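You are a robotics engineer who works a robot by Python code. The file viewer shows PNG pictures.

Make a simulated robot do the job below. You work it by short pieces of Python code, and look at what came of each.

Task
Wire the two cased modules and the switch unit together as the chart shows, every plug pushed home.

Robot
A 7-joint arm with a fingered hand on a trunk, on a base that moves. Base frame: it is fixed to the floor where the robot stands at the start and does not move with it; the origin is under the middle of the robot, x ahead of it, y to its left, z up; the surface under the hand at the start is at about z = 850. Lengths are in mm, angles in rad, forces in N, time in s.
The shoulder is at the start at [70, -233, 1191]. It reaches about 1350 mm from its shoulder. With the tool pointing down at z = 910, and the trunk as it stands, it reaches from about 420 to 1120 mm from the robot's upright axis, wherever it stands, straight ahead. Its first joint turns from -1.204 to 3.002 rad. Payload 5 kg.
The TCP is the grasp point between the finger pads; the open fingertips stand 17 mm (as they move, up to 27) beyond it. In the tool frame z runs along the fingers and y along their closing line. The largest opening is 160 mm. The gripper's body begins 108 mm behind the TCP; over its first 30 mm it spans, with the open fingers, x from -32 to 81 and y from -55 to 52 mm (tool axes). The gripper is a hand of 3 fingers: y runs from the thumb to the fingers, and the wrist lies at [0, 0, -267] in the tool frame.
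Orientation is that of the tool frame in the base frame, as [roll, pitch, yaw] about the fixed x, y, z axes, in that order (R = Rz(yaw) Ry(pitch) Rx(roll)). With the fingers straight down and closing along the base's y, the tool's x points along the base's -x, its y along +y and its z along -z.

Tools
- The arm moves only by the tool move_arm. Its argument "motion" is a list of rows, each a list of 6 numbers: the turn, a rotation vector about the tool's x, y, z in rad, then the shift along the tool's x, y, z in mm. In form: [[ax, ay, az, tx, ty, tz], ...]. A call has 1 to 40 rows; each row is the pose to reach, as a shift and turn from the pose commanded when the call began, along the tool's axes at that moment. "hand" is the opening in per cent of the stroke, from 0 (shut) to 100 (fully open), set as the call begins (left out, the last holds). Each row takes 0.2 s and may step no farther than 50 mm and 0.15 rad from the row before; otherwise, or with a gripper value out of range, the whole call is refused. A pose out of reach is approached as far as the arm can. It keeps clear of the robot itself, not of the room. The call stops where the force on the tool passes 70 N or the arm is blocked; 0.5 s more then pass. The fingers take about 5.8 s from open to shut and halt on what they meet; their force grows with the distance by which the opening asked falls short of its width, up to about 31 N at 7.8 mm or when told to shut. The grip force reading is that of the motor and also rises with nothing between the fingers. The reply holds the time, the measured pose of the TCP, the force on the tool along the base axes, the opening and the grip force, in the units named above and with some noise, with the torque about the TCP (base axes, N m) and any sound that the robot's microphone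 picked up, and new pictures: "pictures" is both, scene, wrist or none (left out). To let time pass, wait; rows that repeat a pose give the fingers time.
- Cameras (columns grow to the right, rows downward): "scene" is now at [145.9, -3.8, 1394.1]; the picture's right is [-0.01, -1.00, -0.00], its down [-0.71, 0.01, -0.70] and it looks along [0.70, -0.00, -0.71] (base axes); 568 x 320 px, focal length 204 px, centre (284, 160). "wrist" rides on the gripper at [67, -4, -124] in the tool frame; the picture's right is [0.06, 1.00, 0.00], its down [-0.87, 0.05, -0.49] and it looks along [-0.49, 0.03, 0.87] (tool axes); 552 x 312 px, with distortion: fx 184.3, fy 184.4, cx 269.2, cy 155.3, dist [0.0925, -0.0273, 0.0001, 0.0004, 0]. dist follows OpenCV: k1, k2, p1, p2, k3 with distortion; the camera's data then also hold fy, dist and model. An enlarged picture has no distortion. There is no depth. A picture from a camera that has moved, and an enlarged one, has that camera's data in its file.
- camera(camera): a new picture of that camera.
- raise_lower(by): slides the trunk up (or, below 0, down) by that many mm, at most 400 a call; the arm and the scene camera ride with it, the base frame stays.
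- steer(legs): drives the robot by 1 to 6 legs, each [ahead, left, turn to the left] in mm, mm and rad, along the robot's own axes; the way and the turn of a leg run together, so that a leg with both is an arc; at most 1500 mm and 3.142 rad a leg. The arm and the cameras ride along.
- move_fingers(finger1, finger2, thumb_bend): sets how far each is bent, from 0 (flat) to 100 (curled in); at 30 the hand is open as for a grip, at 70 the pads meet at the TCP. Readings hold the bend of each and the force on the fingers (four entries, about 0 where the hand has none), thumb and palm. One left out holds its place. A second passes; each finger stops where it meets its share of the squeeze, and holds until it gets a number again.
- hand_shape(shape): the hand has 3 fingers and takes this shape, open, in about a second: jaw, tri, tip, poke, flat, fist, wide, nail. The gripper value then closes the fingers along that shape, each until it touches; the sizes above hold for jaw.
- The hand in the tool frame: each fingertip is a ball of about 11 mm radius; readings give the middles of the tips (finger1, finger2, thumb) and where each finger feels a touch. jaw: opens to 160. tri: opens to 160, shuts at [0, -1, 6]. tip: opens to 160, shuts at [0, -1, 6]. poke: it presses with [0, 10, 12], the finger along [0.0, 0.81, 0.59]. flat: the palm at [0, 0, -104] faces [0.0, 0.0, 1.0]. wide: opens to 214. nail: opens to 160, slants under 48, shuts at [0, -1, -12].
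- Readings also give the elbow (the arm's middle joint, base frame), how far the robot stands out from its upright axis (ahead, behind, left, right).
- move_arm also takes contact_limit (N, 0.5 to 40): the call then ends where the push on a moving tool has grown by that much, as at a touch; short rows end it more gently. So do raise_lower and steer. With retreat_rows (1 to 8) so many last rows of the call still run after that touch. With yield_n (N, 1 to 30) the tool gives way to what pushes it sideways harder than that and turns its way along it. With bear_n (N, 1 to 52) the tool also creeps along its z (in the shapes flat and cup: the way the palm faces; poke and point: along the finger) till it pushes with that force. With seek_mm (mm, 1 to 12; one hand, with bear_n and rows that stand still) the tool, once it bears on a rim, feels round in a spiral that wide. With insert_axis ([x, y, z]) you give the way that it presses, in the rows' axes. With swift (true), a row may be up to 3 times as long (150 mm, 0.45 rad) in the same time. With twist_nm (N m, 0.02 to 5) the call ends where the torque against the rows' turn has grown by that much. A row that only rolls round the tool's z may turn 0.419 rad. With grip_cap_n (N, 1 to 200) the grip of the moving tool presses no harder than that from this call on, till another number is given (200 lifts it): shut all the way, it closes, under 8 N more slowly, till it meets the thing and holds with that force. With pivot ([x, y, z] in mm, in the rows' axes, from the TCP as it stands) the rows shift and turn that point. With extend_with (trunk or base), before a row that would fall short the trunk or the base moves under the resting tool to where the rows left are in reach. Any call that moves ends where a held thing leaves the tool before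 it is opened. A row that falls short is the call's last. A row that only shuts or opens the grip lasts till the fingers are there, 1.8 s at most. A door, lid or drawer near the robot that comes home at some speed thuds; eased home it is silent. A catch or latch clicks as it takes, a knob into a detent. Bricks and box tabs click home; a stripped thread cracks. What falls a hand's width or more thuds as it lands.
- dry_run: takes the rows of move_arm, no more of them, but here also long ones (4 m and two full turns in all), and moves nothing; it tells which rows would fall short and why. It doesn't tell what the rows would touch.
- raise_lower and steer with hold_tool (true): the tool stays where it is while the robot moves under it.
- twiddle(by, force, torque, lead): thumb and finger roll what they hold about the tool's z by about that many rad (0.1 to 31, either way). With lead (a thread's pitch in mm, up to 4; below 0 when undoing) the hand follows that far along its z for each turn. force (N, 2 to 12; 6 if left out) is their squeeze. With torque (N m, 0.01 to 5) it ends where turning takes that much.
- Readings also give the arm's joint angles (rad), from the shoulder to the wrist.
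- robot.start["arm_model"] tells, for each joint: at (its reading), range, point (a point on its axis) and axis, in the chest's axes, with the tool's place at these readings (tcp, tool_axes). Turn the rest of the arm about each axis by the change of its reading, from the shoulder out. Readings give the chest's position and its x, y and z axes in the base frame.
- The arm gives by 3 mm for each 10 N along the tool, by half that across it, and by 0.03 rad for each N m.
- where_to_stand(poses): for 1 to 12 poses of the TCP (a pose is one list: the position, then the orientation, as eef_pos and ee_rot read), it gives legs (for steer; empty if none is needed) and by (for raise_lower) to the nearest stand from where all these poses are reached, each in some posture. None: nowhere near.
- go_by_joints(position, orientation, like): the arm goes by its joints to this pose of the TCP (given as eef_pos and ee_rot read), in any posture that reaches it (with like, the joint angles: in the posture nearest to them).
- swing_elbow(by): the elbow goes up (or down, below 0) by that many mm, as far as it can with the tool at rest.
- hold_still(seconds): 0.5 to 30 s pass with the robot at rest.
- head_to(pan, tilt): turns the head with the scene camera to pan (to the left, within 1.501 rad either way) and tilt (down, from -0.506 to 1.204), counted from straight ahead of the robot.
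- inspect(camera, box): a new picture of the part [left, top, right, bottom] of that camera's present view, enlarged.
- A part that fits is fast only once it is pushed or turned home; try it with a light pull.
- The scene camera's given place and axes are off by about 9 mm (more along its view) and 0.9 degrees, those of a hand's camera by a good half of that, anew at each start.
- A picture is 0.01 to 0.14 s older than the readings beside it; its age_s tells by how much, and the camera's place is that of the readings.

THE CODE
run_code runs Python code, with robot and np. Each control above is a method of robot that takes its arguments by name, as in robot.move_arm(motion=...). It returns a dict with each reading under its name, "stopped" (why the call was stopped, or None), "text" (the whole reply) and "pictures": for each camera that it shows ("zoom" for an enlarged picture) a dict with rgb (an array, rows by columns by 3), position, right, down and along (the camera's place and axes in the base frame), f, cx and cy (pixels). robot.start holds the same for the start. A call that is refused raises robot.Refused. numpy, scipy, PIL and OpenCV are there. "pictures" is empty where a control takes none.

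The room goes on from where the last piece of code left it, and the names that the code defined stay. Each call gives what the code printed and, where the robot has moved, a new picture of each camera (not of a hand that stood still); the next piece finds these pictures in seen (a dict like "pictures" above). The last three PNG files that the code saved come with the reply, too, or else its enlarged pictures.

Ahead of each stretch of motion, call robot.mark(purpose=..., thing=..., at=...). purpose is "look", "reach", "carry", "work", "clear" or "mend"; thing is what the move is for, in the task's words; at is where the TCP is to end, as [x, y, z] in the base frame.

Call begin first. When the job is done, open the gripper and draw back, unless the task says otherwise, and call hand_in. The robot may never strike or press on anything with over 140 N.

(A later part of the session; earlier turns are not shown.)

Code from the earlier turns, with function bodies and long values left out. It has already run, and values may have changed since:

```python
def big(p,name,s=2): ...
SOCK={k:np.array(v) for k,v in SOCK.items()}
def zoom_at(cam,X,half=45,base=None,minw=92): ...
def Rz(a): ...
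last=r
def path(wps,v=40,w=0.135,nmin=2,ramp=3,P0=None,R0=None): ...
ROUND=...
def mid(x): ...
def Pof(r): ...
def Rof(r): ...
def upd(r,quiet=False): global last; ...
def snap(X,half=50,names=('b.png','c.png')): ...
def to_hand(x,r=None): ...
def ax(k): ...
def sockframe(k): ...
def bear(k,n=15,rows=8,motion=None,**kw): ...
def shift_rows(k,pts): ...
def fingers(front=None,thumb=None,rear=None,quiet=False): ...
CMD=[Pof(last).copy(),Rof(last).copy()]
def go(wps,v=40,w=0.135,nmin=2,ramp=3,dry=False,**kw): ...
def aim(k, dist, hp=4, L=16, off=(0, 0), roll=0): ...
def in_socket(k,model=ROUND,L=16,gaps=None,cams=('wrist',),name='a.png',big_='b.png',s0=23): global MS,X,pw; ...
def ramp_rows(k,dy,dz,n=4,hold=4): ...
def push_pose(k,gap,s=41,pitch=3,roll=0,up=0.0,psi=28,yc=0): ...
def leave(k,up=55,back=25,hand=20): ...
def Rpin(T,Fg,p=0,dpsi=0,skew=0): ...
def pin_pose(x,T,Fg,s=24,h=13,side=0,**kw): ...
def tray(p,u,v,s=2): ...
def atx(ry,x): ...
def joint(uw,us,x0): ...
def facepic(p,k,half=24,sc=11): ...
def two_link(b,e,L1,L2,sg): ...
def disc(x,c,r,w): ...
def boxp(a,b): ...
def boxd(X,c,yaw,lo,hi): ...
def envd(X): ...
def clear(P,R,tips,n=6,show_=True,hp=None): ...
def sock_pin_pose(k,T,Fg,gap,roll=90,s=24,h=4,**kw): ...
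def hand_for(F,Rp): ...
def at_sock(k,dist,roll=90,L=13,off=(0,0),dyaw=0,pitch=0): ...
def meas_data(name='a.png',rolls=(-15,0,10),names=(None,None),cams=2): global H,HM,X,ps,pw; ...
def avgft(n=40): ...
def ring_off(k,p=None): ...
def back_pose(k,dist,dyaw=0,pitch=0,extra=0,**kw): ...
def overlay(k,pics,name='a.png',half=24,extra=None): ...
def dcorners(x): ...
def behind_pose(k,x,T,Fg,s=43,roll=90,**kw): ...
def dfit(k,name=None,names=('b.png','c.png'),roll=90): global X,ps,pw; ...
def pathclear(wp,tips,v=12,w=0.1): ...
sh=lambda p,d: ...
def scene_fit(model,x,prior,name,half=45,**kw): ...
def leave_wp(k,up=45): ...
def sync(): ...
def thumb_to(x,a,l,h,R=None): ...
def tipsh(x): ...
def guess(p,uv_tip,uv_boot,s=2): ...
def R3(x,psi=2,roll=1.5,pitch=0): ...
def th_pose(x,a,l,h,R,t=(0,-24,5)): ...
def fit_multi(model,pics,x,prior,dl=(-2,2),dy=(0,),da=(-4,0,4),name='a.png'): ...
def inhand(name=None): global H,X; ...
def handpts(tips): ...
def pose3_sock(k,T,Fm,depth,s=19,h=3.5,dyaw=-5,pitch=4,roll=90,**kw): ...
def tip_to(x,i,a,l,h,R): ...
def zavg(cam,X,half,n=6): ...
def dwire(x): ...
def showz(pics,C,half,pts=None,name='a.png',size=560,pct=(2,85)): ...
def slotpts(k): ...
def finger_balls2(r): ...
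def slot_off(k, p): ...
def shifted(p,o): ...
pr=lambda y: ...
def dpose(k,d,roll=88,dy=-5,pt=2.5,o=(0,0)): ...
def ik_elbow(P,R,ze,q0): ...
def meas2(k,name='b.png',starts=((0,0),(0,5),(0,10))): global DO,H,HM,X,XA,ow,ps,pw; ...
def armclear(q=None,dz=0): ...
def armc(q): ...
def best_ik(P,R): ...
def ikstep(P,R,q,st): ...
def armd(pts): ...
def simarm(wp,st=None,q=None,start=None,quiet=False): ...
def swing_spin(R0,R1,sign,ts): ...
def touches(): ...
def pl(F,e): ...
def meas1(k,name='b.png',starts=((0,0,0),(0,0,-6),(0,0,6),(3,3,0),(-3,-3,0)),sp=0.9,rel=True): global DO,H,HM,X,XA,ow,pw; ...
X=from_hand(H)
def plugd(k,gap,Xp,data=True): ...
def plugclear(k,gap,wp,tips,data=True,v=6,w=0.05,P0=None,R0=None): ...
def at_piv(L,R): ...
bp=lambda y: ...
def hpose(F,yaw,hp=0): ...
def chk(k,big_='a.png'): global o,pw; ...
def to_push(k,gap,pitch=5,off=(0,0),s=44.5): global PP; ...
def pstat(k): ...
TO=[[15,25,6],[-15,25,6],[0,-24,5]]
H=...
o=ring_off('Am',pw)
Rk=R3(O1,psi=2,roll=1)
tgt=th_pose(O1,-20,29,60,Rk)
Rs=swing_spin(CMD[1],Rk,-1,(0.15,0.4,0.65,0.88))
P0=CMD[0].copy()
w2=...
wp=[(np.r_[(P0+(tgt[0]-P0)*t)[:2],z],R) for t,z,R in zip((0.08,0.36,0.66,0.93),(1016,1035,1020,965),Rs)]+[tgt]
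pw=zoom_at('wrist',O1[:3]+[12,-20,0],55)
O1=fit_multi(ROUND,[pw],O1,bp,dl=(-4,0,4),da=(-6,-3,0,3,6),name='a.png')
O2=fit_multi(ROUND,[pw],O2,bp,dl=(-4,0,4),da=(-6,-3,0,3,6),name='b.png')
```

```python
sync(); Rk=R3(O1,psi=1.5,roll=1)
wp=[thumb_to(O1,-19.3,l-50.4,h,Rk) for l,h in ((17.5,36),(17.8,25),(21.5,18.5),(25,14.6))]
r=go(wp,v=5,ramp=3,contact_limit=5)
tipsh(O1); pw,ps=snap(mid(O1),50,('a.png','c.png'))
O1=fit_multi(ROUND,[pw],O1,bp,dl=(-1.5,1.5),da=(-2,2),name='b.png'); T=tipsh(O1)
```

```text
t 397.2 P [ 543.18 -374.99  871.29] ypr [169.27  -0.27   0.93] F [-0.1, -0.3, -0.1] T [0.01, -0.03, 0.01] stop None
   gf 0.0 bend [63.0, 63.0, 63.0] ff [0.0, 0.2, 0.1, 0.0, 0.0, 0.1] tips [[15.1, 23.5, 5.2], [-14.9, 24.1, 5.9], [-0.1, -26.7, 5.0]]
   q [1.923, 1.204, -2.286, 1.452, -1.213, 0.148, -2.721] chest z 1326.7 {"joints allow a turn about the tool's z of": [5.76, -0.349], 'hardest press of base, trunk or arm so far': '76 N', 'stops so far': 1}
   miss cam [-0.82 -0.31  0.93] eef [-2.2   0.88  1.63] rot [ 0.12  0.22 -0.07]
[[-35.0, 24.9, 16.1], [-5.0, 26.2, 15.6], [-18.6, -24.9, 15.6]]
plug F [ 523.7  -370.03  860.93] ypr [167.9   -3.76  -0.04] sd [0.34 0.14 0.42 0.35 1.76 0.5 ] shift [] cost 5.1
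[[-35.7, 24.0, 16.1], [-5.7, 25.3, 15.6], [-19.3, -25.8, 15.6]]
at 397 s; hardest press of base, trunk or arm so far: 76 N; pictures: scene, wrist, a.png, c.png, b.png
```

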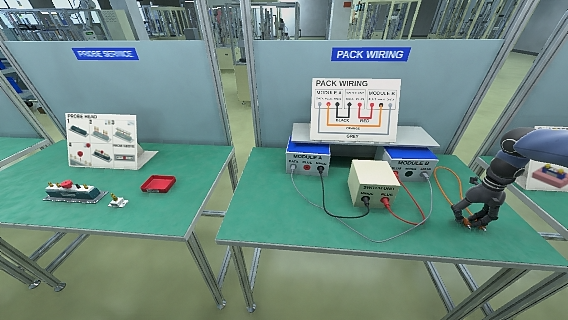

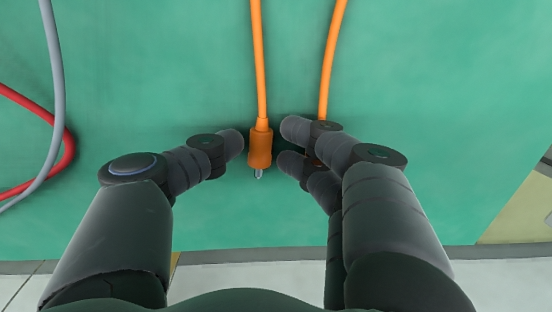

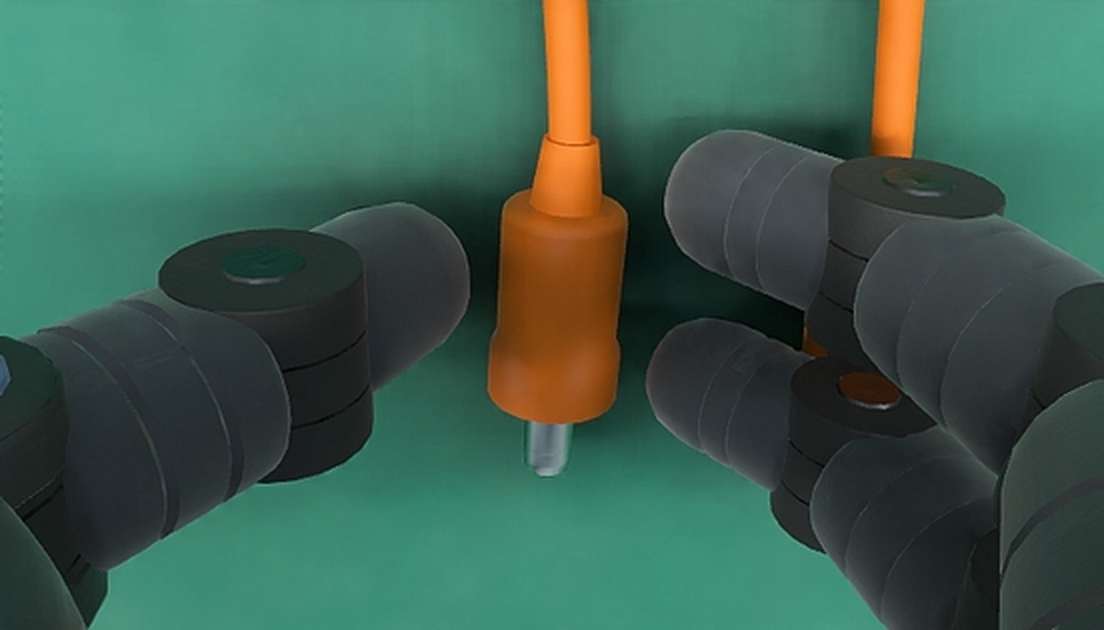

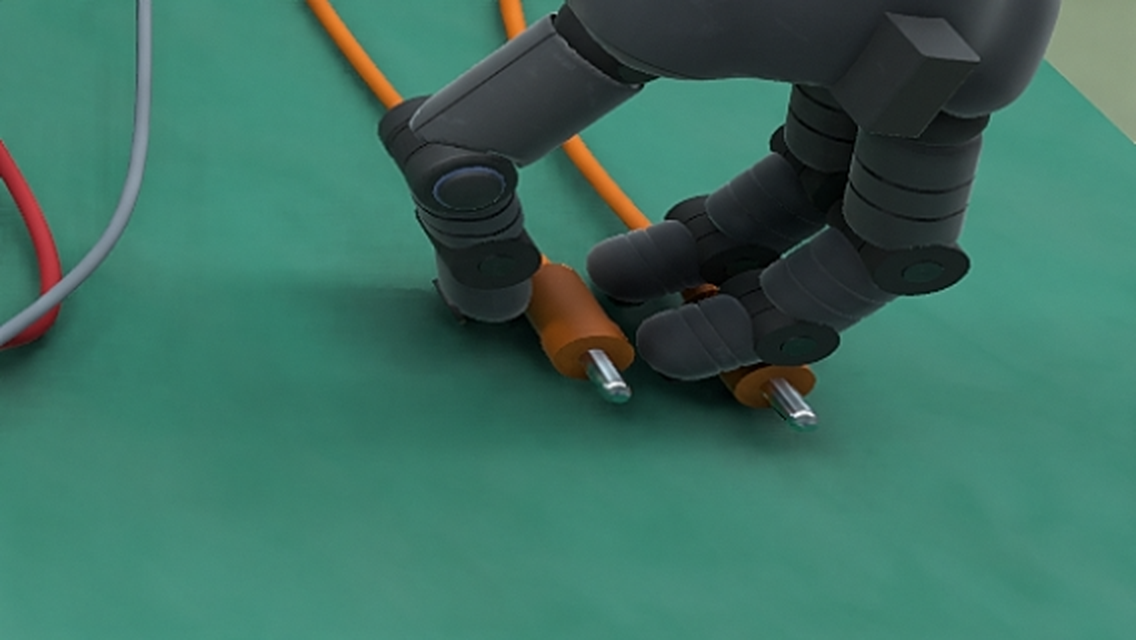

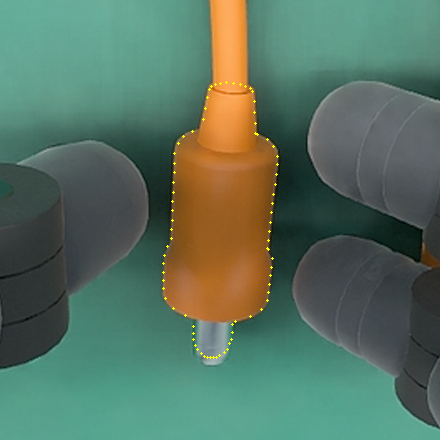

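```python
r=upd(robot.move_arm(motion=[[0,0,0,0,0.3,1.5]]*6,hand=0,grip_cap_n=15)); sync()
H=to_hand(O1); inhand('b.png'); print(X); pw,ps=snap(mid(X),50,('a.png',None))
T=last['fingertips']
wp=[(CMD[0]+[-2,3,20],CMD[1]),hpose([508,-345,905],140,1),hpose([535,-292,918],90,1),hpose([620,-262,920],35,2),hpose([710,-255,912],5,2),aim('Bm',12,hp=2)]
res=pathclear(wp,T); simarm(wp); ok=go(wp,dry=True); print(len(path(wp,16,0.1,2,3,P0=CMD[0],R0=CMD[1])))
p=zoom_at('scene',np.array([650,-330,870.]),200); big(p,'c.png')
```

```text
t 398.9 P [ 543.24 -374.8   869.02] ypr [169.16  -0.29   0.9 ] F [0.2, 0.0, 0.2] T [0.01, 0.04, 0.02] stop None
   gf 12.0 bend [68.0, 67.0, 67.0] ff [3.9, 6.2, 0.0, 0.0, 9.7, 0.0] tips [[15.2, 14.3, 6.1], [-14.4, 17.3, 6.9], [0.6, -17.9, 5.1]]
   q [1.92, 1.204, -2.286, 1.449, -1.21, 0.148, -2.723] chest z 1326.8 {'mean force': [0.21, 0.0, 0.33], 'touch': [[9.9, 8.8, 7.8], [-14.0, 9.0, 7.8], [-1.2, -9.1, 7.7]], "joints allow a turn about the tool's z of": [5.76, -0.349], 'hardest press of base, trunk or arm so far': '76 N', 'stops so far': 1}
plug F [ 523.99 -369.23  861.5 ] ypr [163.75  -3.38  -0.04] sd [0.5  0.21 0.77 0.44 1.83 0.5 ] shift [] cost 1.0
[[-36.5, 12.9, -0.6], [-7.4, 18.7, 0.5], [-19.0, -17.8, 1.0]]
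[ 523.99 -369.23  861.5   163.75   -3.38   -0.04]
   min clearance (7.0, 'thnail', 'bench') at 0 of 38 end (25.3, 'f2j1', 'B')
    sim q [ 1.7   0.84 -2.    1.05 -1.29  0.22  0.18] worst (131, 'link', 'shelf') end (131, 'link', 'shelf') margin (0.14, 5) err 0.0 elbow [ 315. -264. 1362.] j5 [ 730. -232. 1271.]
26 every row is in reach
36
at 399 s; hardest press of base, trunk or arm so far: 76 N; pictures: scene, wrist, b.png, a.png, c.png
```

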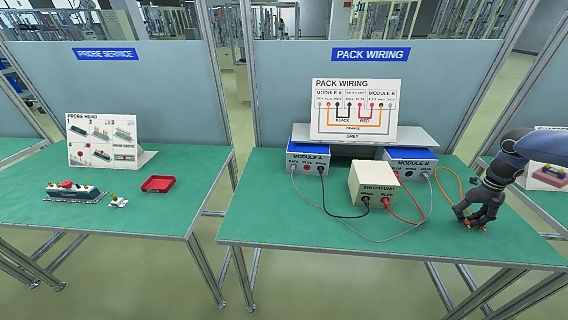

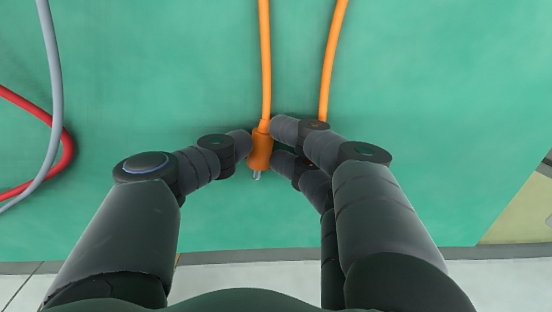

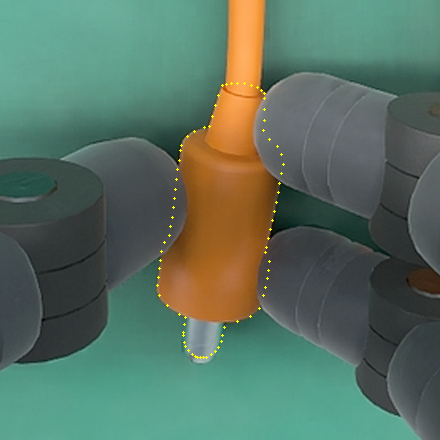

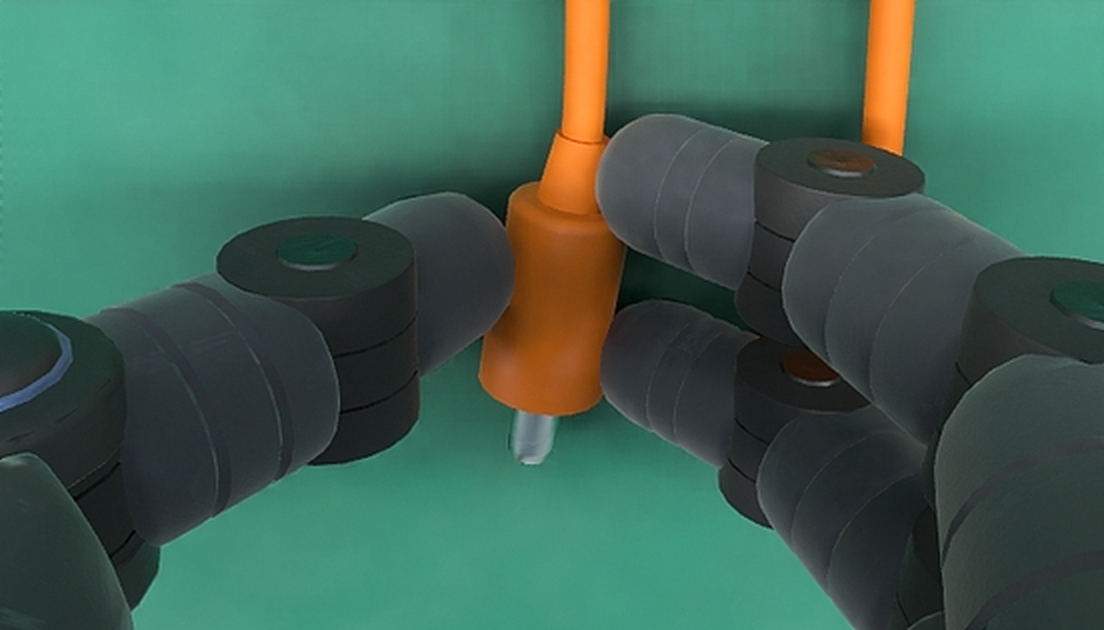

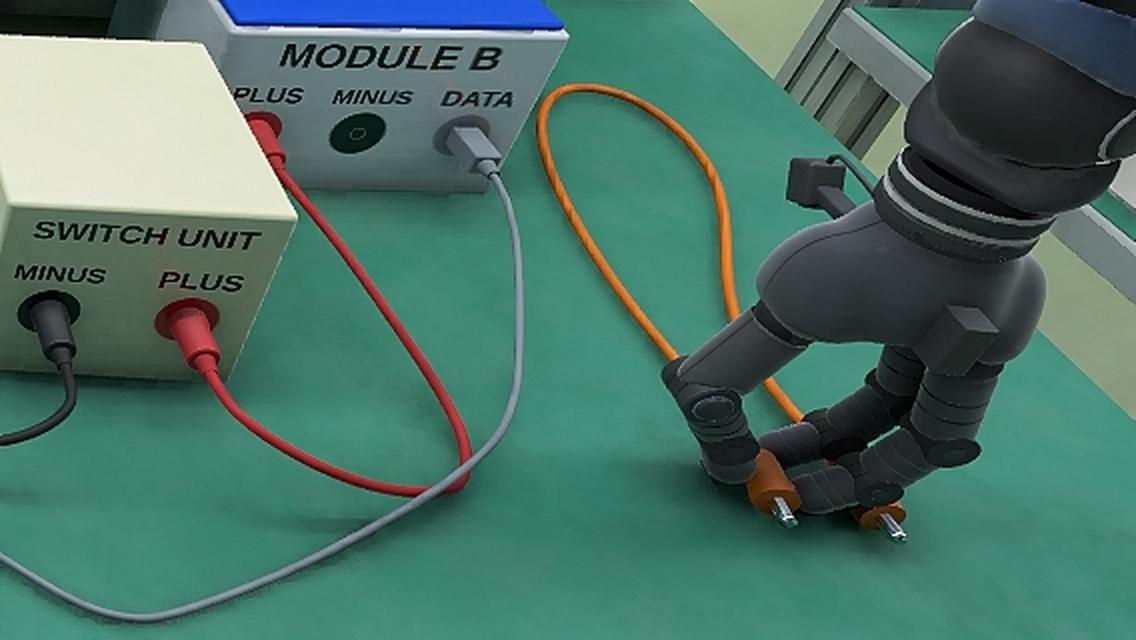

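```python
wp=[(CMD[0]+[-1,3,20],CMD[1]),hpose([520,-340,905],138,1),hpose([562,-285,920],85,1)]
robot.mark(purpose='carry',thing='orange plug',at=[float(v) for v in aim('Bm',12,hp=2)[0]])
r=go(wp,v=16,w=0.1)
inhand('b.png'); print(X)
p=zoom_at('scene',np.array([620,-360,870.]),220); big(p,'c.png')
```

```text
t 403.0 P [ 559.29 -303.47  927.62] ypr [90.68 -0.73 -0.5 ] F [0.5, -0.8, 0.3] T [0.0, 0.01, 0.03] stop None
   gf 15.3 bend [68.0, 67.0, 67.0] ff [5.4, 8.0, 0.0, 0.0, 13.1, 0.1] tips [[15.2, 14.3, 6.1], [-15.0, 16.6, 6.4], [0.6, -17.9, 5.1]]
   q [1.909, 1.206, -2.119, 1.553, -1.328, 0.126, -1.253] chest z 1326.8 {'touch': [[11.4, 8.3, 6.5], [-15.6, 9.3, 6.7], [-1.2, -9.9, 8.0]], "joints allow a turn about the tool's z of": [4.189, -1.745], 'hardest press of base, trunk or arm so far': '76 N', 'stops so far': 1}
   miss cam [-0.89  1.59  0.38] eef [-1.07  1.46 -0.44] rot [-0.27 -0.41  0.2 ]
plug F [ 561.09 -282.94  920.23] ypr [85.18 -0.64 -1.4 ] sd [0.17 0.51 0.79 0.41 2.07 0.5 ] shift [] cost 1.0
[[-37.0, 12.8, 0.9], [-7.2, 18.0, 1.4], [-19.4, -17.9, 1.8]]
[ 561.09 -282.94  920.23   85.18   -0.64   -1.4 ]
at 403 s; hardest press of base, trunk or arm so far: 76 N; pictures: scene, wrist, b.png, c.png
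```

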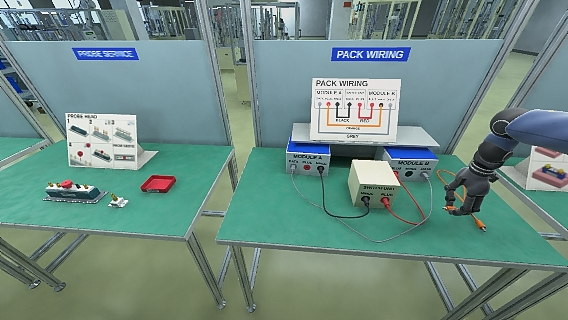

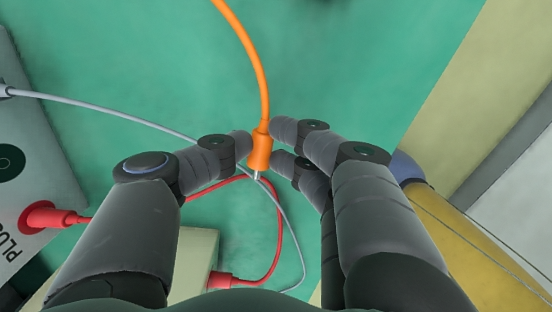

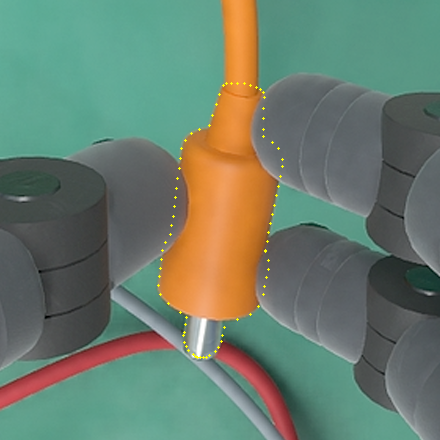

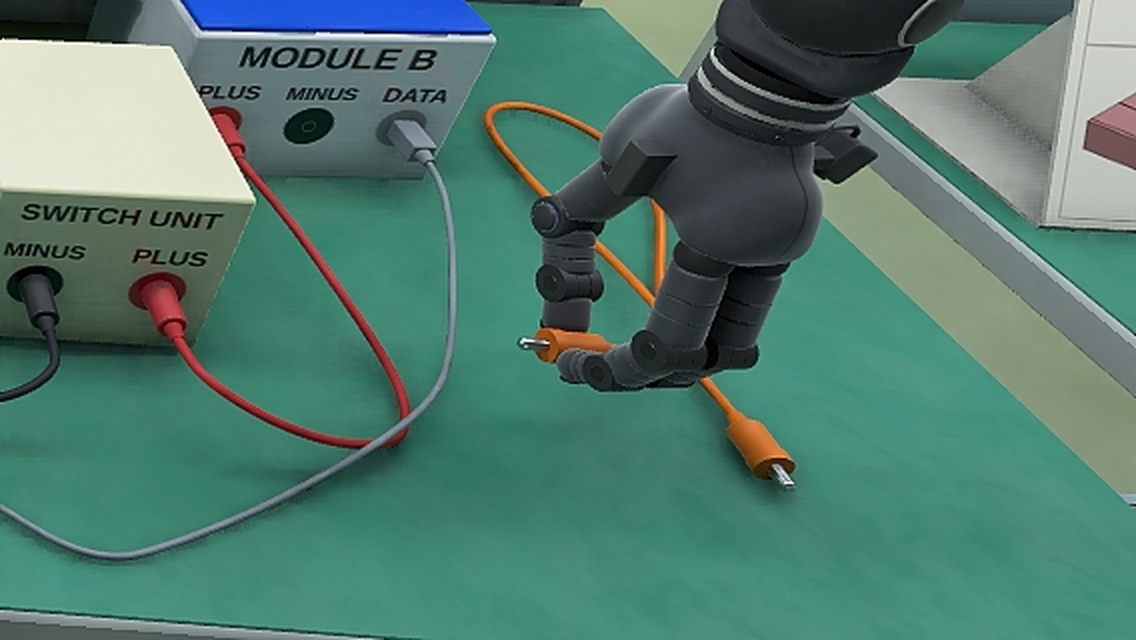

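```python
sync()
wp=[hpose([600,-255,920],45,1),hpose([690,-251,913],8,2),aim('Bm',12,hp=2)]
res=pathclear(wp,last['fingertips'])
r=go(wp,v=16,w=0.1)
chk('Bm')
p=zoom_at('scene',np.array([620,-360,870.]),220); big(p,'c.png')
```

```text
min clearance (25.2, 'f2j1', 'B') at 21 of 22 end (25.2, 'f2j1', 'B')
t 407.7 P [ 746.61 -255.8   910.47] ypr [ 2.6  -1.65 -0.08] F [1.7, 0.0, 0.4] T [-0.01, -0.02, 0.04] stop None
   gf 15.1 bend [68.0, 67.0, 67.0] ff [6.0, 8.0, 0.1, 0.1, 12.7, 0.0] tips [[15.2, 14.3, 6.1], [-15.0, 16.6, 6.4], [0.6, -17.9, 5.1]]
   q [1.702, 0.855, -1.979, 1.072, -1.304, 0.209, 0.185] chest z 1327.3 {'touch': [[10.9, 7.9, 7.7], [-15.2, 8.8, 8.7], [-1.5, -9.0, 8.3]], "joints allow a turn about the tool's z of": [2.793, -3.316], 'hardest press of base, trunk or arm so far': '76 N', 'stops so far': 1}
   miss cam [ 0.17 -2.42 -1.38] eef [ 0.36 -2.73 -0.05] rot [ 0.09  0.34 -0.16]
plug F [ 767.41 -256.64  902.86] ypr [-2.99 -1.14 -0.88] sd [0.54 0.17 0.77 0.42 1.73 0.5 ] shift [] cost 1.0
[[-37.2, 12.5, 0.5], [-7.3, 17.7, 1.8], [-19.6, -18.1, 1.9]]
  ring q 0.93 R 18.51 [ 0.   -1.69 -2.43] wrist
  tip [-11.67  -0.63  -0.09] face [-27.66  -0.56   0.22] dyaw -0.3 pitch -1.1 roll -0.9
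at 409 s; hardest press of base, trunk or arm so far: 76 N; pictures: scene, wrist, b.png, a.png, c.png
```

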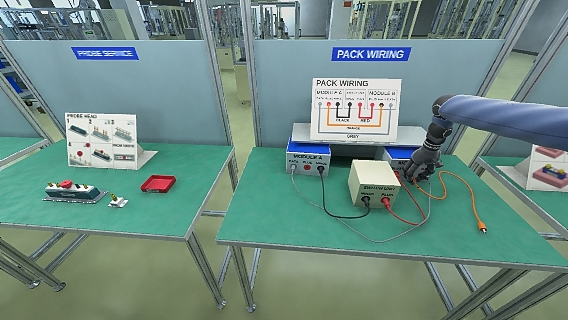

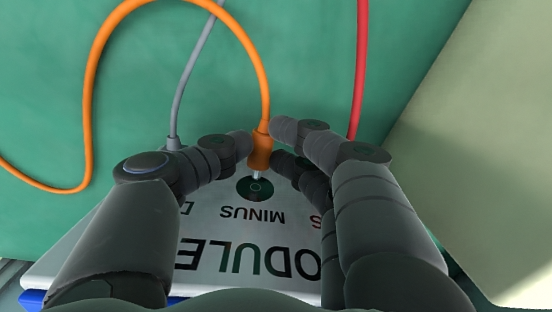

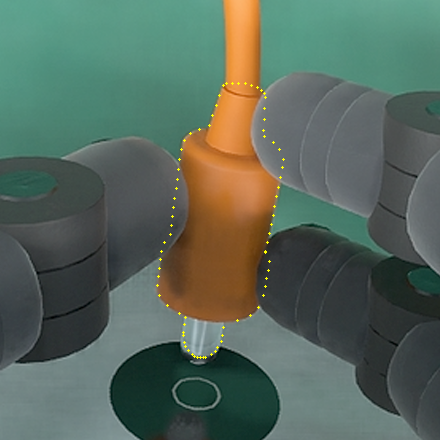

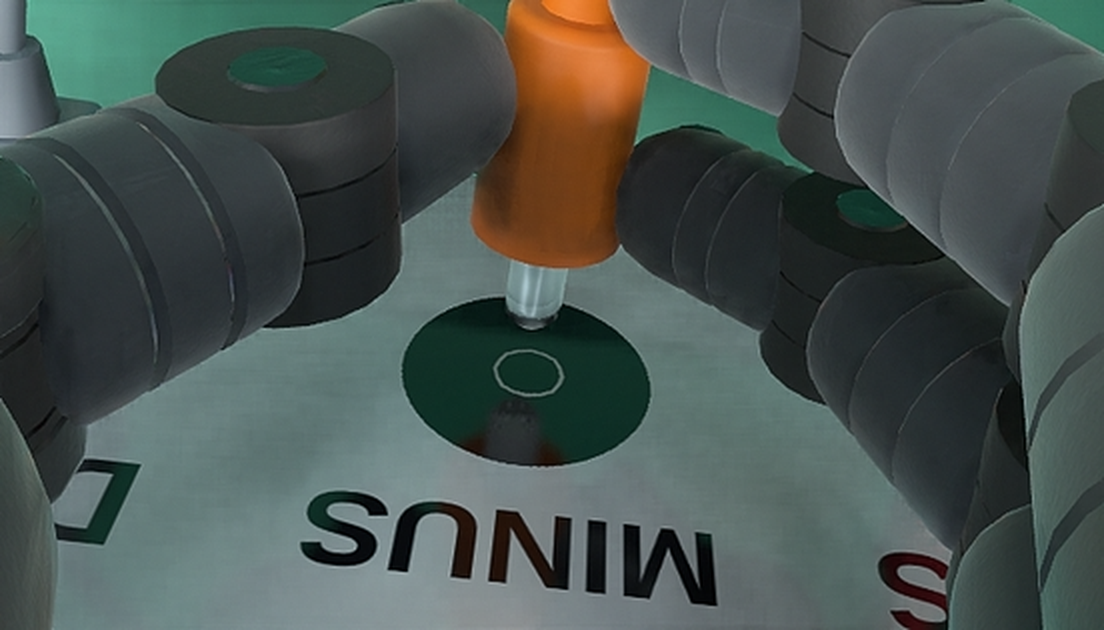

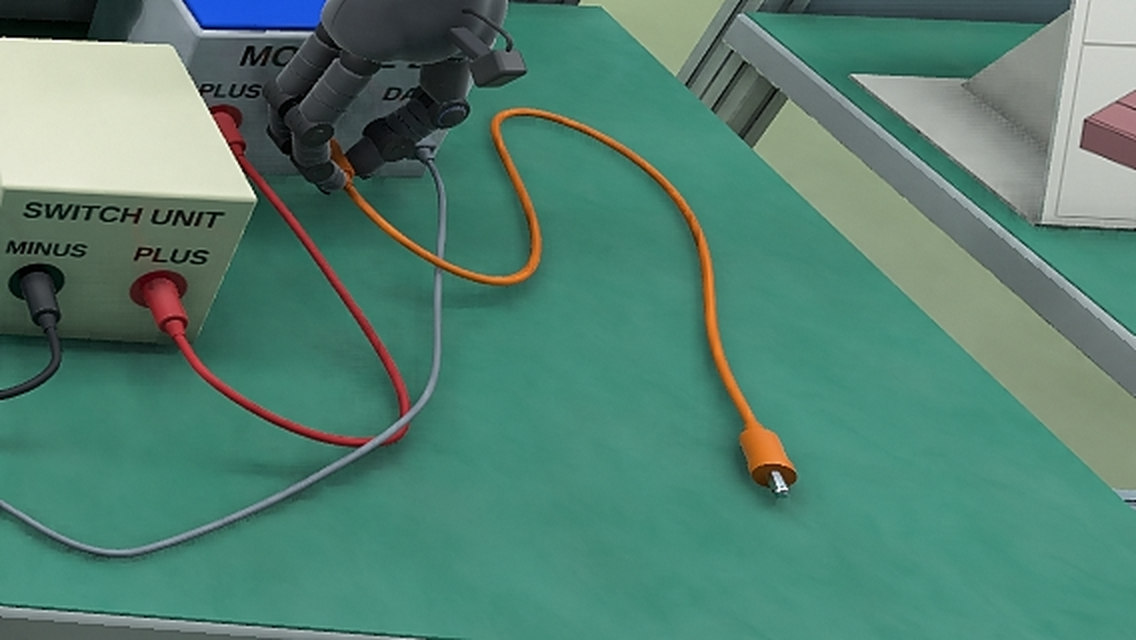

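```python
sync(); SF=sockframe('Bm')
tg=aim('Bm',3,hp=2,off=(o[1],o[2]+0.8))
robot.mark(purpose='work',thing='orange plug into module B',at=[float(v) for v in aim('Bm',-8,hp=2)[0]])
r=go([tg],v=3,ramp=1,contact_limit=4)
chk('Bm'); ps=zoom_at('scene',SOCK['Bm'],40); big(ps,'c.png')
```

```text
t 410.9 P [ 755.33 -254.48  911.21] ypr [ 2.79 -2.12 -0.57] F [0.6, -0.2, 0.7] T [-0.02, 0.01, 0.05] stop None
   gf 14.9 bend [68.0, 67.0, 67.0] ff [6.0, 8.0, 0.0, 0.0, 12.8, 0.0] tips [[15.2, 14.3, 6.1], [-15.0, 16.6, 6.4], [0.6, -17.9, 5.1]]
   q [1.7, 0.843, -1.979, 1.054, -1.299, 0.206, 0.18] chest z 1327.3 {'touch': [[10.8, 7.5, 7.9], [-15.2, 8.9, 7.5], [-0.8, -9.4, 7.6]], "joints allow a turn about the tool's z of": [2.793, -3.316], 'hardest press of base, trunk or arm so far': '76 N', 'stops so far': 1}
   miss cam [0.09 1.26 0.08] eef [-0.75  0.84  0.06] rot [-0.37 -0.15 -0.1 ]
plug F [ 776.12 -255.3   903.73] ypr [-2.86 -1.15 -1.32] sd [0.54 0.17 0.78 0.4  1.79 0.5 ] shift [] cost 1.0
[[-37.1, 12.5, 0.2], [-7.3, 17.7, 1.7], [-19.5, -18.2, 1.7]]
  ring q 0.87 R 18.39 [ 0.   -0.81 -1.52] wrist
  tip [-3.02  0.26 -0.13] face [-19.02   0.3    0.19] dyaw -0.1 pitch -1.1 roll -1.3
at 413 s; hardest press of base, trunk or arm so far: 76 N; pictures: scene, wrist, b.png, a.png, c.png
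```

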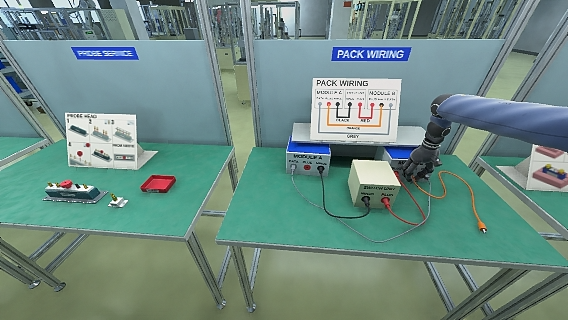

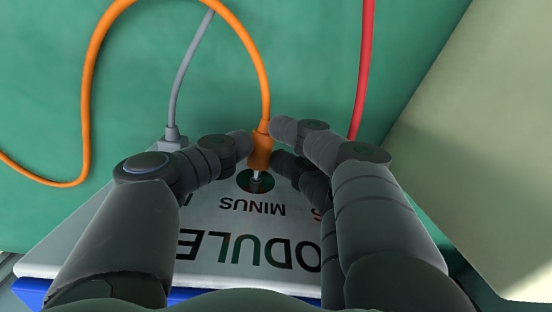

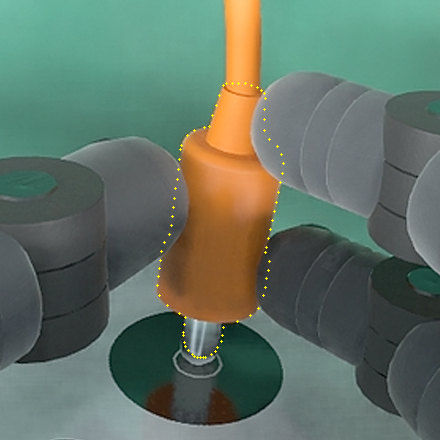

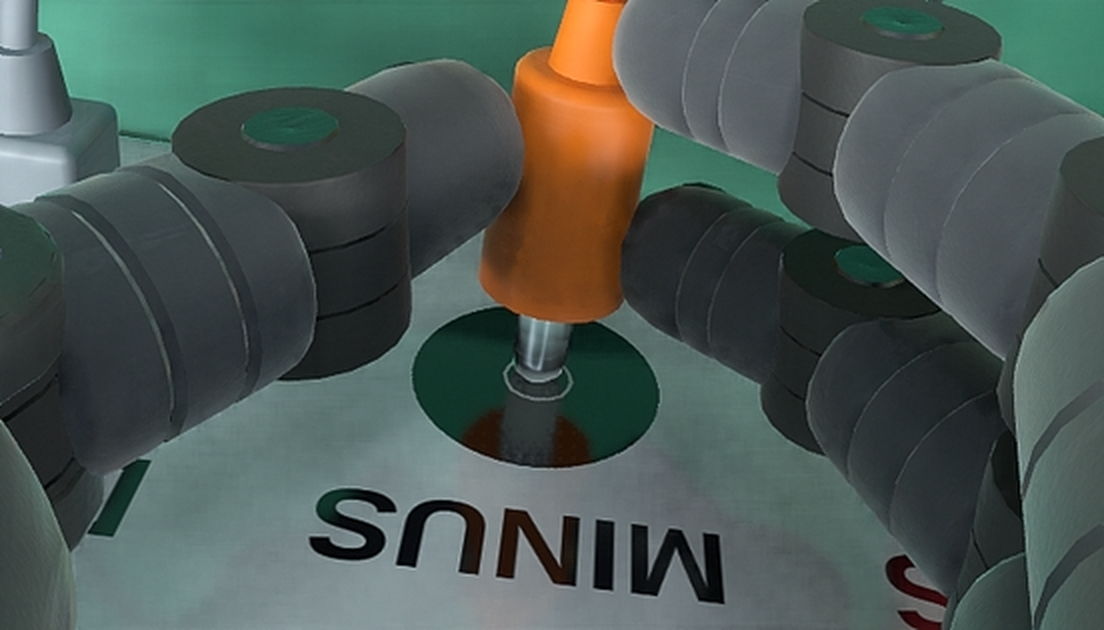

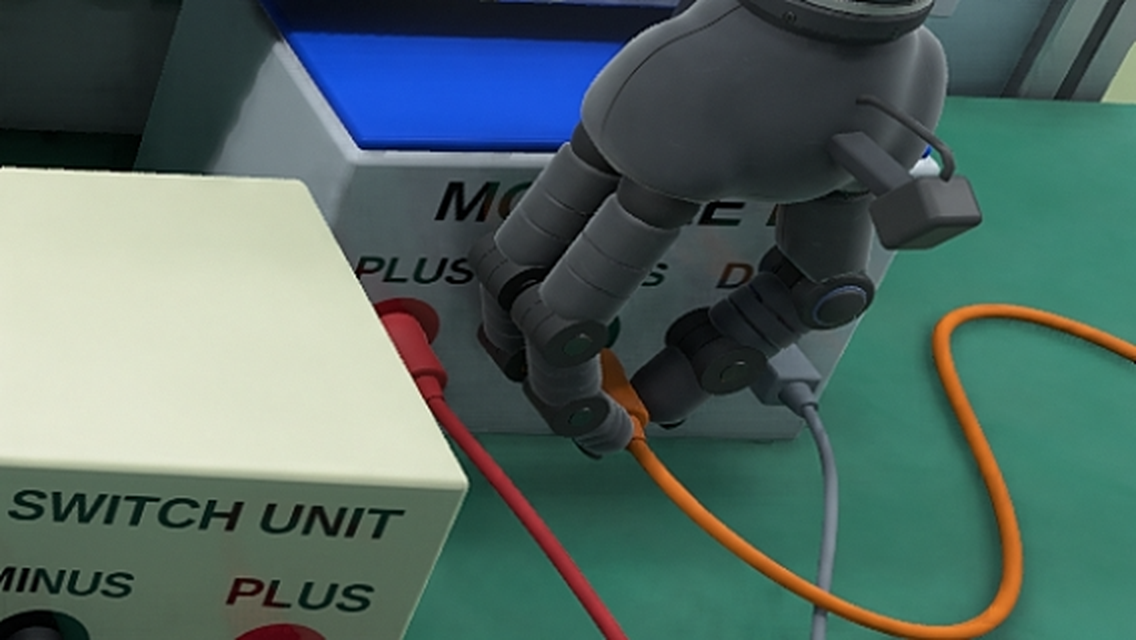

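```python
sync(); Pb=CMD[0].copy()
r=go([(CMD[0]+SF@np.array([11,-0.3,0.4]),CMD[1])],v=1.8,ramp=0,contact_limit=8)
d=SF.T@(Pof(last)-Pb); print(d)
if 6<d[0]<10.5:
    r=bear('Bm',12,motion=ramp_rows('Bm',0,0.2,n=2,hold=3)); sync()
chk('Bm'); clear(Pof(last),Rof(last),last['fingertips'])
```

```text
t 418.6 P [ 762.9  -255.42  911.61] ypr [ 2.83 -2.2  -0.57] F [2.6, -0.9, 0.9] T [0.0, 0.0, 0.01] stop stopped in row 7: the force on the tool changed by as much as was asked; the commanded pose now lies on the row's line, as far along as the tool got
   gf 15.2 bend [68.0, 67.0, 67.0] ff [6.2, 7.9, 0.0, 0.0, 13.7, 0.1] tips [[15.2, 14.3, 6.1], [-15.0, 16.6, 6.4], [0.6, -17.9, 5.1]]
   q [1.695, 0.827, -1.977, 1.026, -1.3, 0.213, 0.168] chest z 1327.3 {'touch': [[12.2, 8.0, 7.6], [-15.2, 9.6, 7.4], [-1.1, -8.5, 7.5]], "joints allow a turn about the tool's z of": [2.967, -3.316], 'hardest press of base, trunk or arm so far': '76 N', 'stops so far': 1, 'stopped in row 7': "the force on the tool changed by as much as was asked; the commanded pose now lies on the row's line, as far along as the tool got"}
   miss cam [-3.41 -0.13 -0.  ] eef [-3.61 -0.4  -0.41] rot [ 0.   -0.08  0.04]
[ 7.6  -0.59  0.4 ]
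t 419.8 P [ 764.79 -256.85  911.25] ypr [ 2.81 -1.82 -0.46] F [-9.8, 0.6, 2.1] T [0.05, 0.03, 0.02] stop None
   gf 14.8 bend [68.0, 67.0, 67.0] ff [9.3, 8.3, 0.1, 0.1, 14.1, 0.0] tips [[15.2, 14.3, 6.1], [-15.0, 16.6, 6.4], [-0.3, -17.0, 5.5]]
   q [1.689, 0.812, -1.981, 0.995, -1.306, 0.225, 0.154] chest z 1327.2 {'mean force': [-8.49, 1.28, 2.34], 'touch': [[11.4, 9.1, 7.5], [-15.1, 9.4, 7.7], [-0.7, -9.0, 8.4]], "joints allow a turn about the tool's z of": [2.967, -3.316], 'hardest press of base, trunk or arm so far': '76 N', 'stops so far': 1}
   moved [ 1.96 -1.33 -0.36]
plug F [ 785.22 -257.46  904.41] ypr [-2.63  0.35 -1.24] sd [0.52 0.18 0.77 0.43 1.81 0.5 ] shift [] cost 1.0
[[-36.7, 12.4, 0.6], [-6.9, 17.6, 1.2], [-18.3, -17.3, 1.2]]
  ring q 0.69 R 18.52 [ 0.   -2.44 -3.27] wrist
  tip [6.16 0.24 2.71] face [-9.83  0.21  2.61] dyaw 0.1 pitch 0.4 roll -1.2
    [(6.7, 'f2j1', 'B'), (6.8, 'f2tip', 'B'), (7.5, 'f2j2', 'B'), (7.7, 'f2prox', 'B'), (10.1, 'f2nail', 'B'), (12.0, 'thj2', 'B')]
at 420 s; hardest press of base, trunk or arm so far: 76 N; pictures: scene, wrist, b.png, a.png
```

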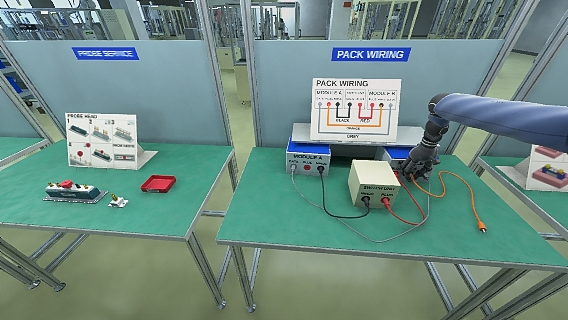

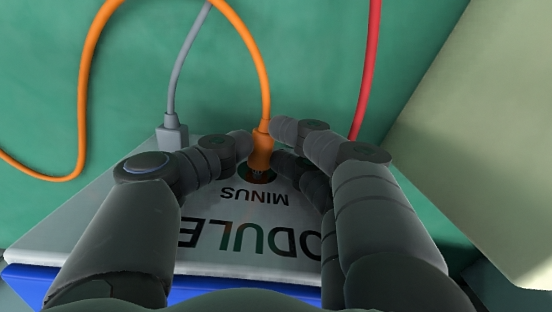

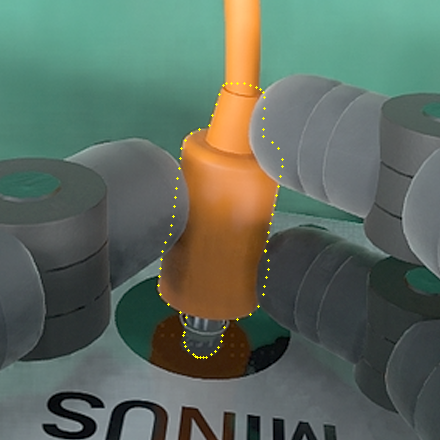

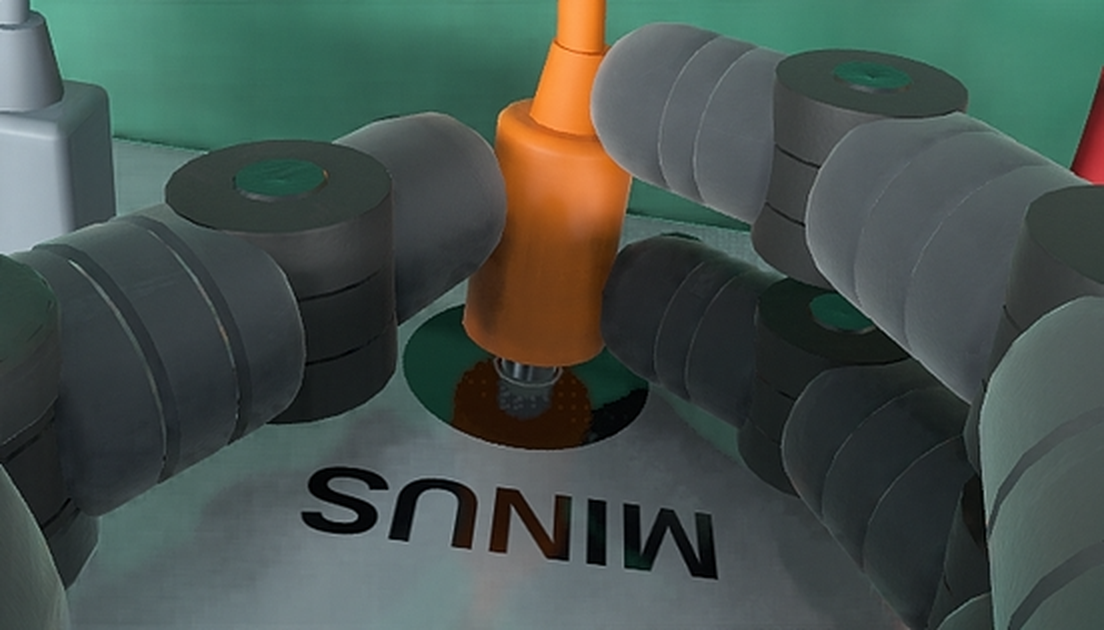

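```python
r=bear('Bm',13.5,motion=ramp_rows('Bm',0.3,1.4,n=2,hold=2)); sync()
chk('Bm','c.png')
r=to_push('Bm',8.5,pitch=6,off=(-1.5,0),s=44)
in_socket('Bm',gaps=(6,8,10),name='b.png',big_='a.png'); o=ring_off('Bm',pw)
```

```text
t 421.0 P [ 766.34 -255.04  913.2 ] ypr [ 2.77 -1.7  -0.52] F [-13.1, -0.4, 2.5] T [0.0, 0.12, 0.01] stop None
   gf 14.7 bend [68.0, 67.0, 67.0] ff [10.2, 7.3, 0.0, 0.0, 14.7, 0.1] tips [[15.2, 14.3, 6.1], [-15.0, 16.6, 6.4], [-0.3, -17.0, 5.5]]
   q [1.689, 0.808, -1.981, 0.988, -1.309, 0.227, 0.152] chest z 1327.1 {'mean force': [-12.8, -0.05, 2.89], 'touch': [[11.0, 9.0, 6.9], [-15.4, 9.1, 8.7], [-1.2, -8.8, 8.2]], "joints allow a turn about the tool's z of": [2.967, -3.316], 'hardest press of base, trunk or arm so far': '76 N', 'stops so far': 1}
   moved [1.46 1.87 1.95]
plug F [ 786.53 -255.88  906.51] ypr [-3.06  1.25 -1.32] sd [0.52 0.17 0.86 0.41 2.68 0.5 ] shift [] cost 1.0
[[-36.6, 12.4, 1.1], [-6.8, 17.7, 1.1], [-18.0, -17.2, 1.4]]
  ring q 0.69 R 18.35 [-0.   -0.85 -0.27] wrist
  tip [7.4  0.16 2.07] face [-8.6   0.26  1.72] dyaw -0.3 pitch 1.3 roll -1.3
t 423.5 P [ 733.95 -256.2   909.29] ypr [25.55 -5.7  -2.92] F [0.0, 0.3, 0.1] T [-0.02, 0.01, 0.04] stop None
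   gf 0.2 bend [60.0, 60.0, 60.0] ff [0.1, 0.0, 0.1, 0.1, 0.0, 0.0] tips [[15.6, 29.8, 7.3], [-15.4, 29.5, 7.2], [-0.2, -30.8, 4.9]]
   q [1.731, 0.942, -1.997, 1.227, -1.213, 0.147, -0.14] chest z 1327.1 {"joints allow a turn about the tool's z of": [3.316, -2.967], 'hardest press of base, trunk or arm so far': '76 N', 'stops so far': 1}
  tip [ 7.68 -1.15  0.44] face [-8.32 -1.19  0.3 ] dyaw 0.1 pitch 0.5 roll 0.0
  score 2.87 pinch in socket [-53.29  -0.29  -0.98] in plug [-44.98   1.    -0.87] rear [-79.62  16.91  -5.67] F [-0.01  0.3   0.1 ]
  ring q 0.79 R 18.27 [-0.   -1.09 -0.4 ] wrist
at 423 s; hardest press of base, trunk or arm so far: 76 N; pictures: scene, wrist, c.png, a.png, b.png
```

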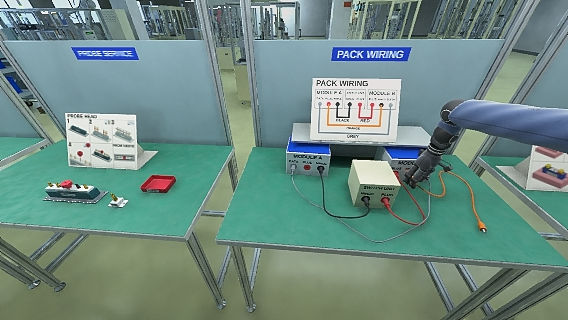

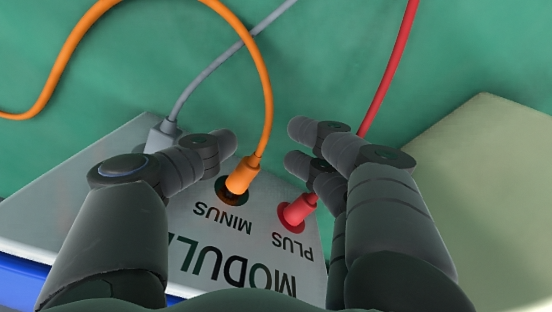

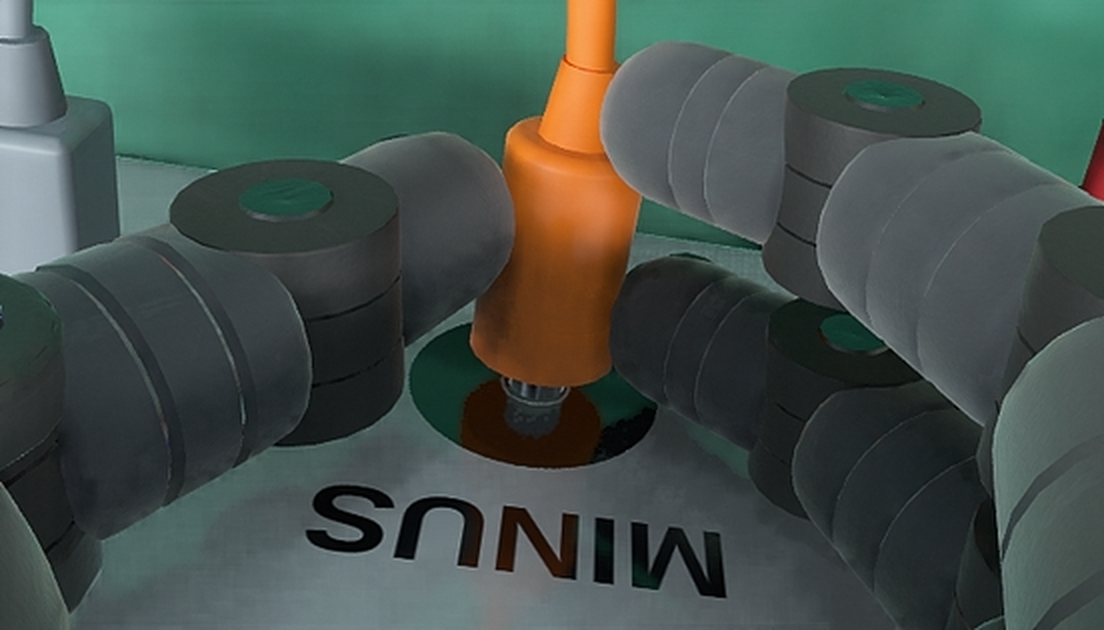

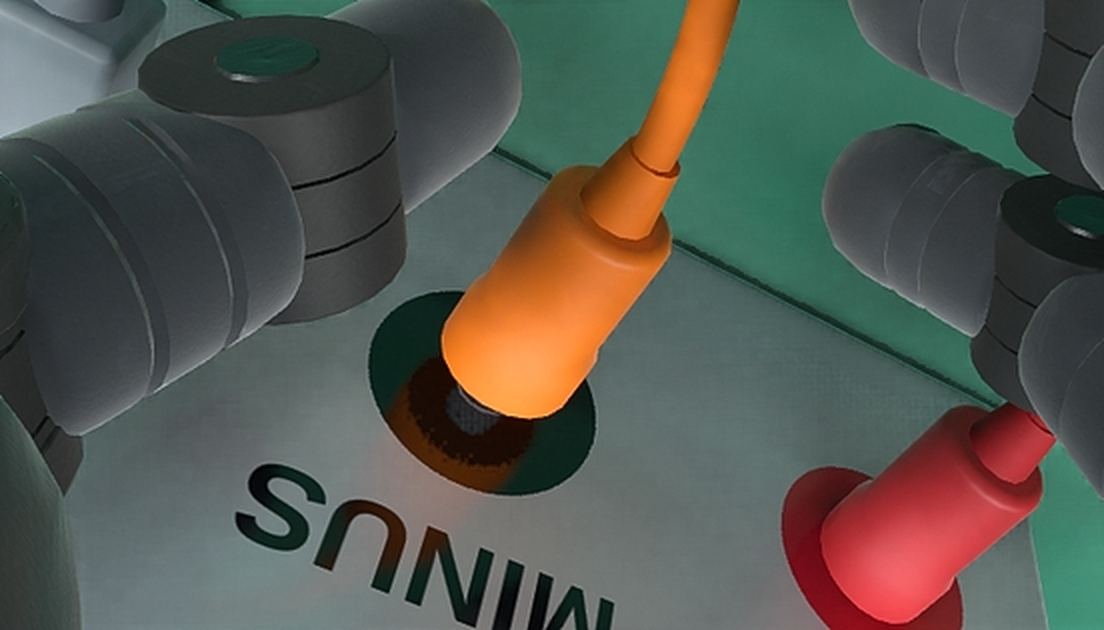

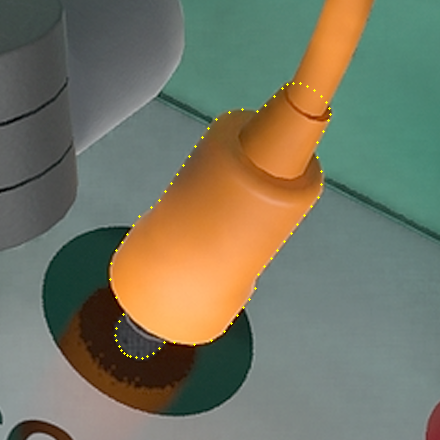

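```python
robot.mark(purpose='work',thing='orange plug into module B',at=[float(v) for v in Pof(last)+ax('Bm')*16])
r=fingers(front=70.5,thumb=70.2,rear=58)
r=bear('Bm',19,motion=shift_rows('Bm',[(-0.4,0.5),(-0.7,1.0),(-0.9,1.2),(-1.0,1.4),(-1.1,1.5),(-1.2,1.6),(-1.3,1.7),(-1.3,1.8),(-1.3,1.8),(-1.3,1.8)])); sync(); pstat('Bm')
in_socket('Bm',gaps=(0,2,4,6),name=None,big_='a.png'); o=ring_off('Bm',pw)
```

```text
t 425.1 P [ 732.52 -257.41  909.48] ypr [25.5  -5.62 -2.81] F [0.9, -0.3, 0.6] T [0.0, 0.0, -0.02] stop None
   gf 0.7 bend [57.0, 70.0, 70.0] ff [0.1, 0.3, 0.0, 0.1, 0.0, 0.0] tips [[15.6, 35.6, 6.6], [-14.8, 11.2, 6.7], [0.2, -13.3, 5.2]]
   q [1.731, 0.944, -1.997, 1.225, -1.213, 0.147, -0.141] chest z 1327.1 {'mean force': [0.51, -0.03, -0.15], 'touch': [None, [-14.5, 1.1, 7.3], None], 'hardest press of base, trunk or arm so far': '76 N', 'stops so far': 1}
t 427.2 P [ 744.41 -259.01  911.28] ypr [25.99 -5.19 -2.56] F [-17.0, 3.1, 0.8] T [0.04, 0.13, 0.28] stop None
   gf 8.3 bend [57.0, 68.0, 69.0] ff [0.1, 14.9, 0.0, 0.1, 1.3, 0.1] tips [[15.6, 35.6, 6.6], [-14.3, 13.7, 7.1], [-0.4, -15.5, 6.3]]
   q [1.721, 0.908, -1.997, 1.157, -1.222, 0.175, -0.175] chest z 1328.4 {'mean force': [-15.97, 2.38, 1.77], 'touch': [None, [-17.8, 6.9, 7.4], [-9.0, -8.9, 8.1]], "joints allow a turn about the tool's z of": [3.316, -2.967], 'hardest press of base, trunk or arm so far': '76 N', 'stops so far': 1}
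   moved [11.95 -1.03  1.8 ]
  finger [-43.8  13.2  -0.2] thumb [-42.2 -19.1   0.7] mid [-43.   -3.    0.3] F [-17.1   2.3   0.8] None
  tip [ 8.85 -0.75  0.22] face [-7.15 -0.89  0.33] dyaw 0.5 pitch -0.4 roll 0.0
  score 2.32 pinch in socket [-43.    -2.96   0.25] in plug [-35.86  -1.76  -0.31] rear [-73.1   19.63  -4.16] F [-16.06   1.62   1.77]
  ring q 0.57 R 18.64 [-0.   -0.65 -1.91] wrist
at 427 s; hardest press of base, trunk or arm so far: 76 N; pictures: scene, wrist, a.png
```

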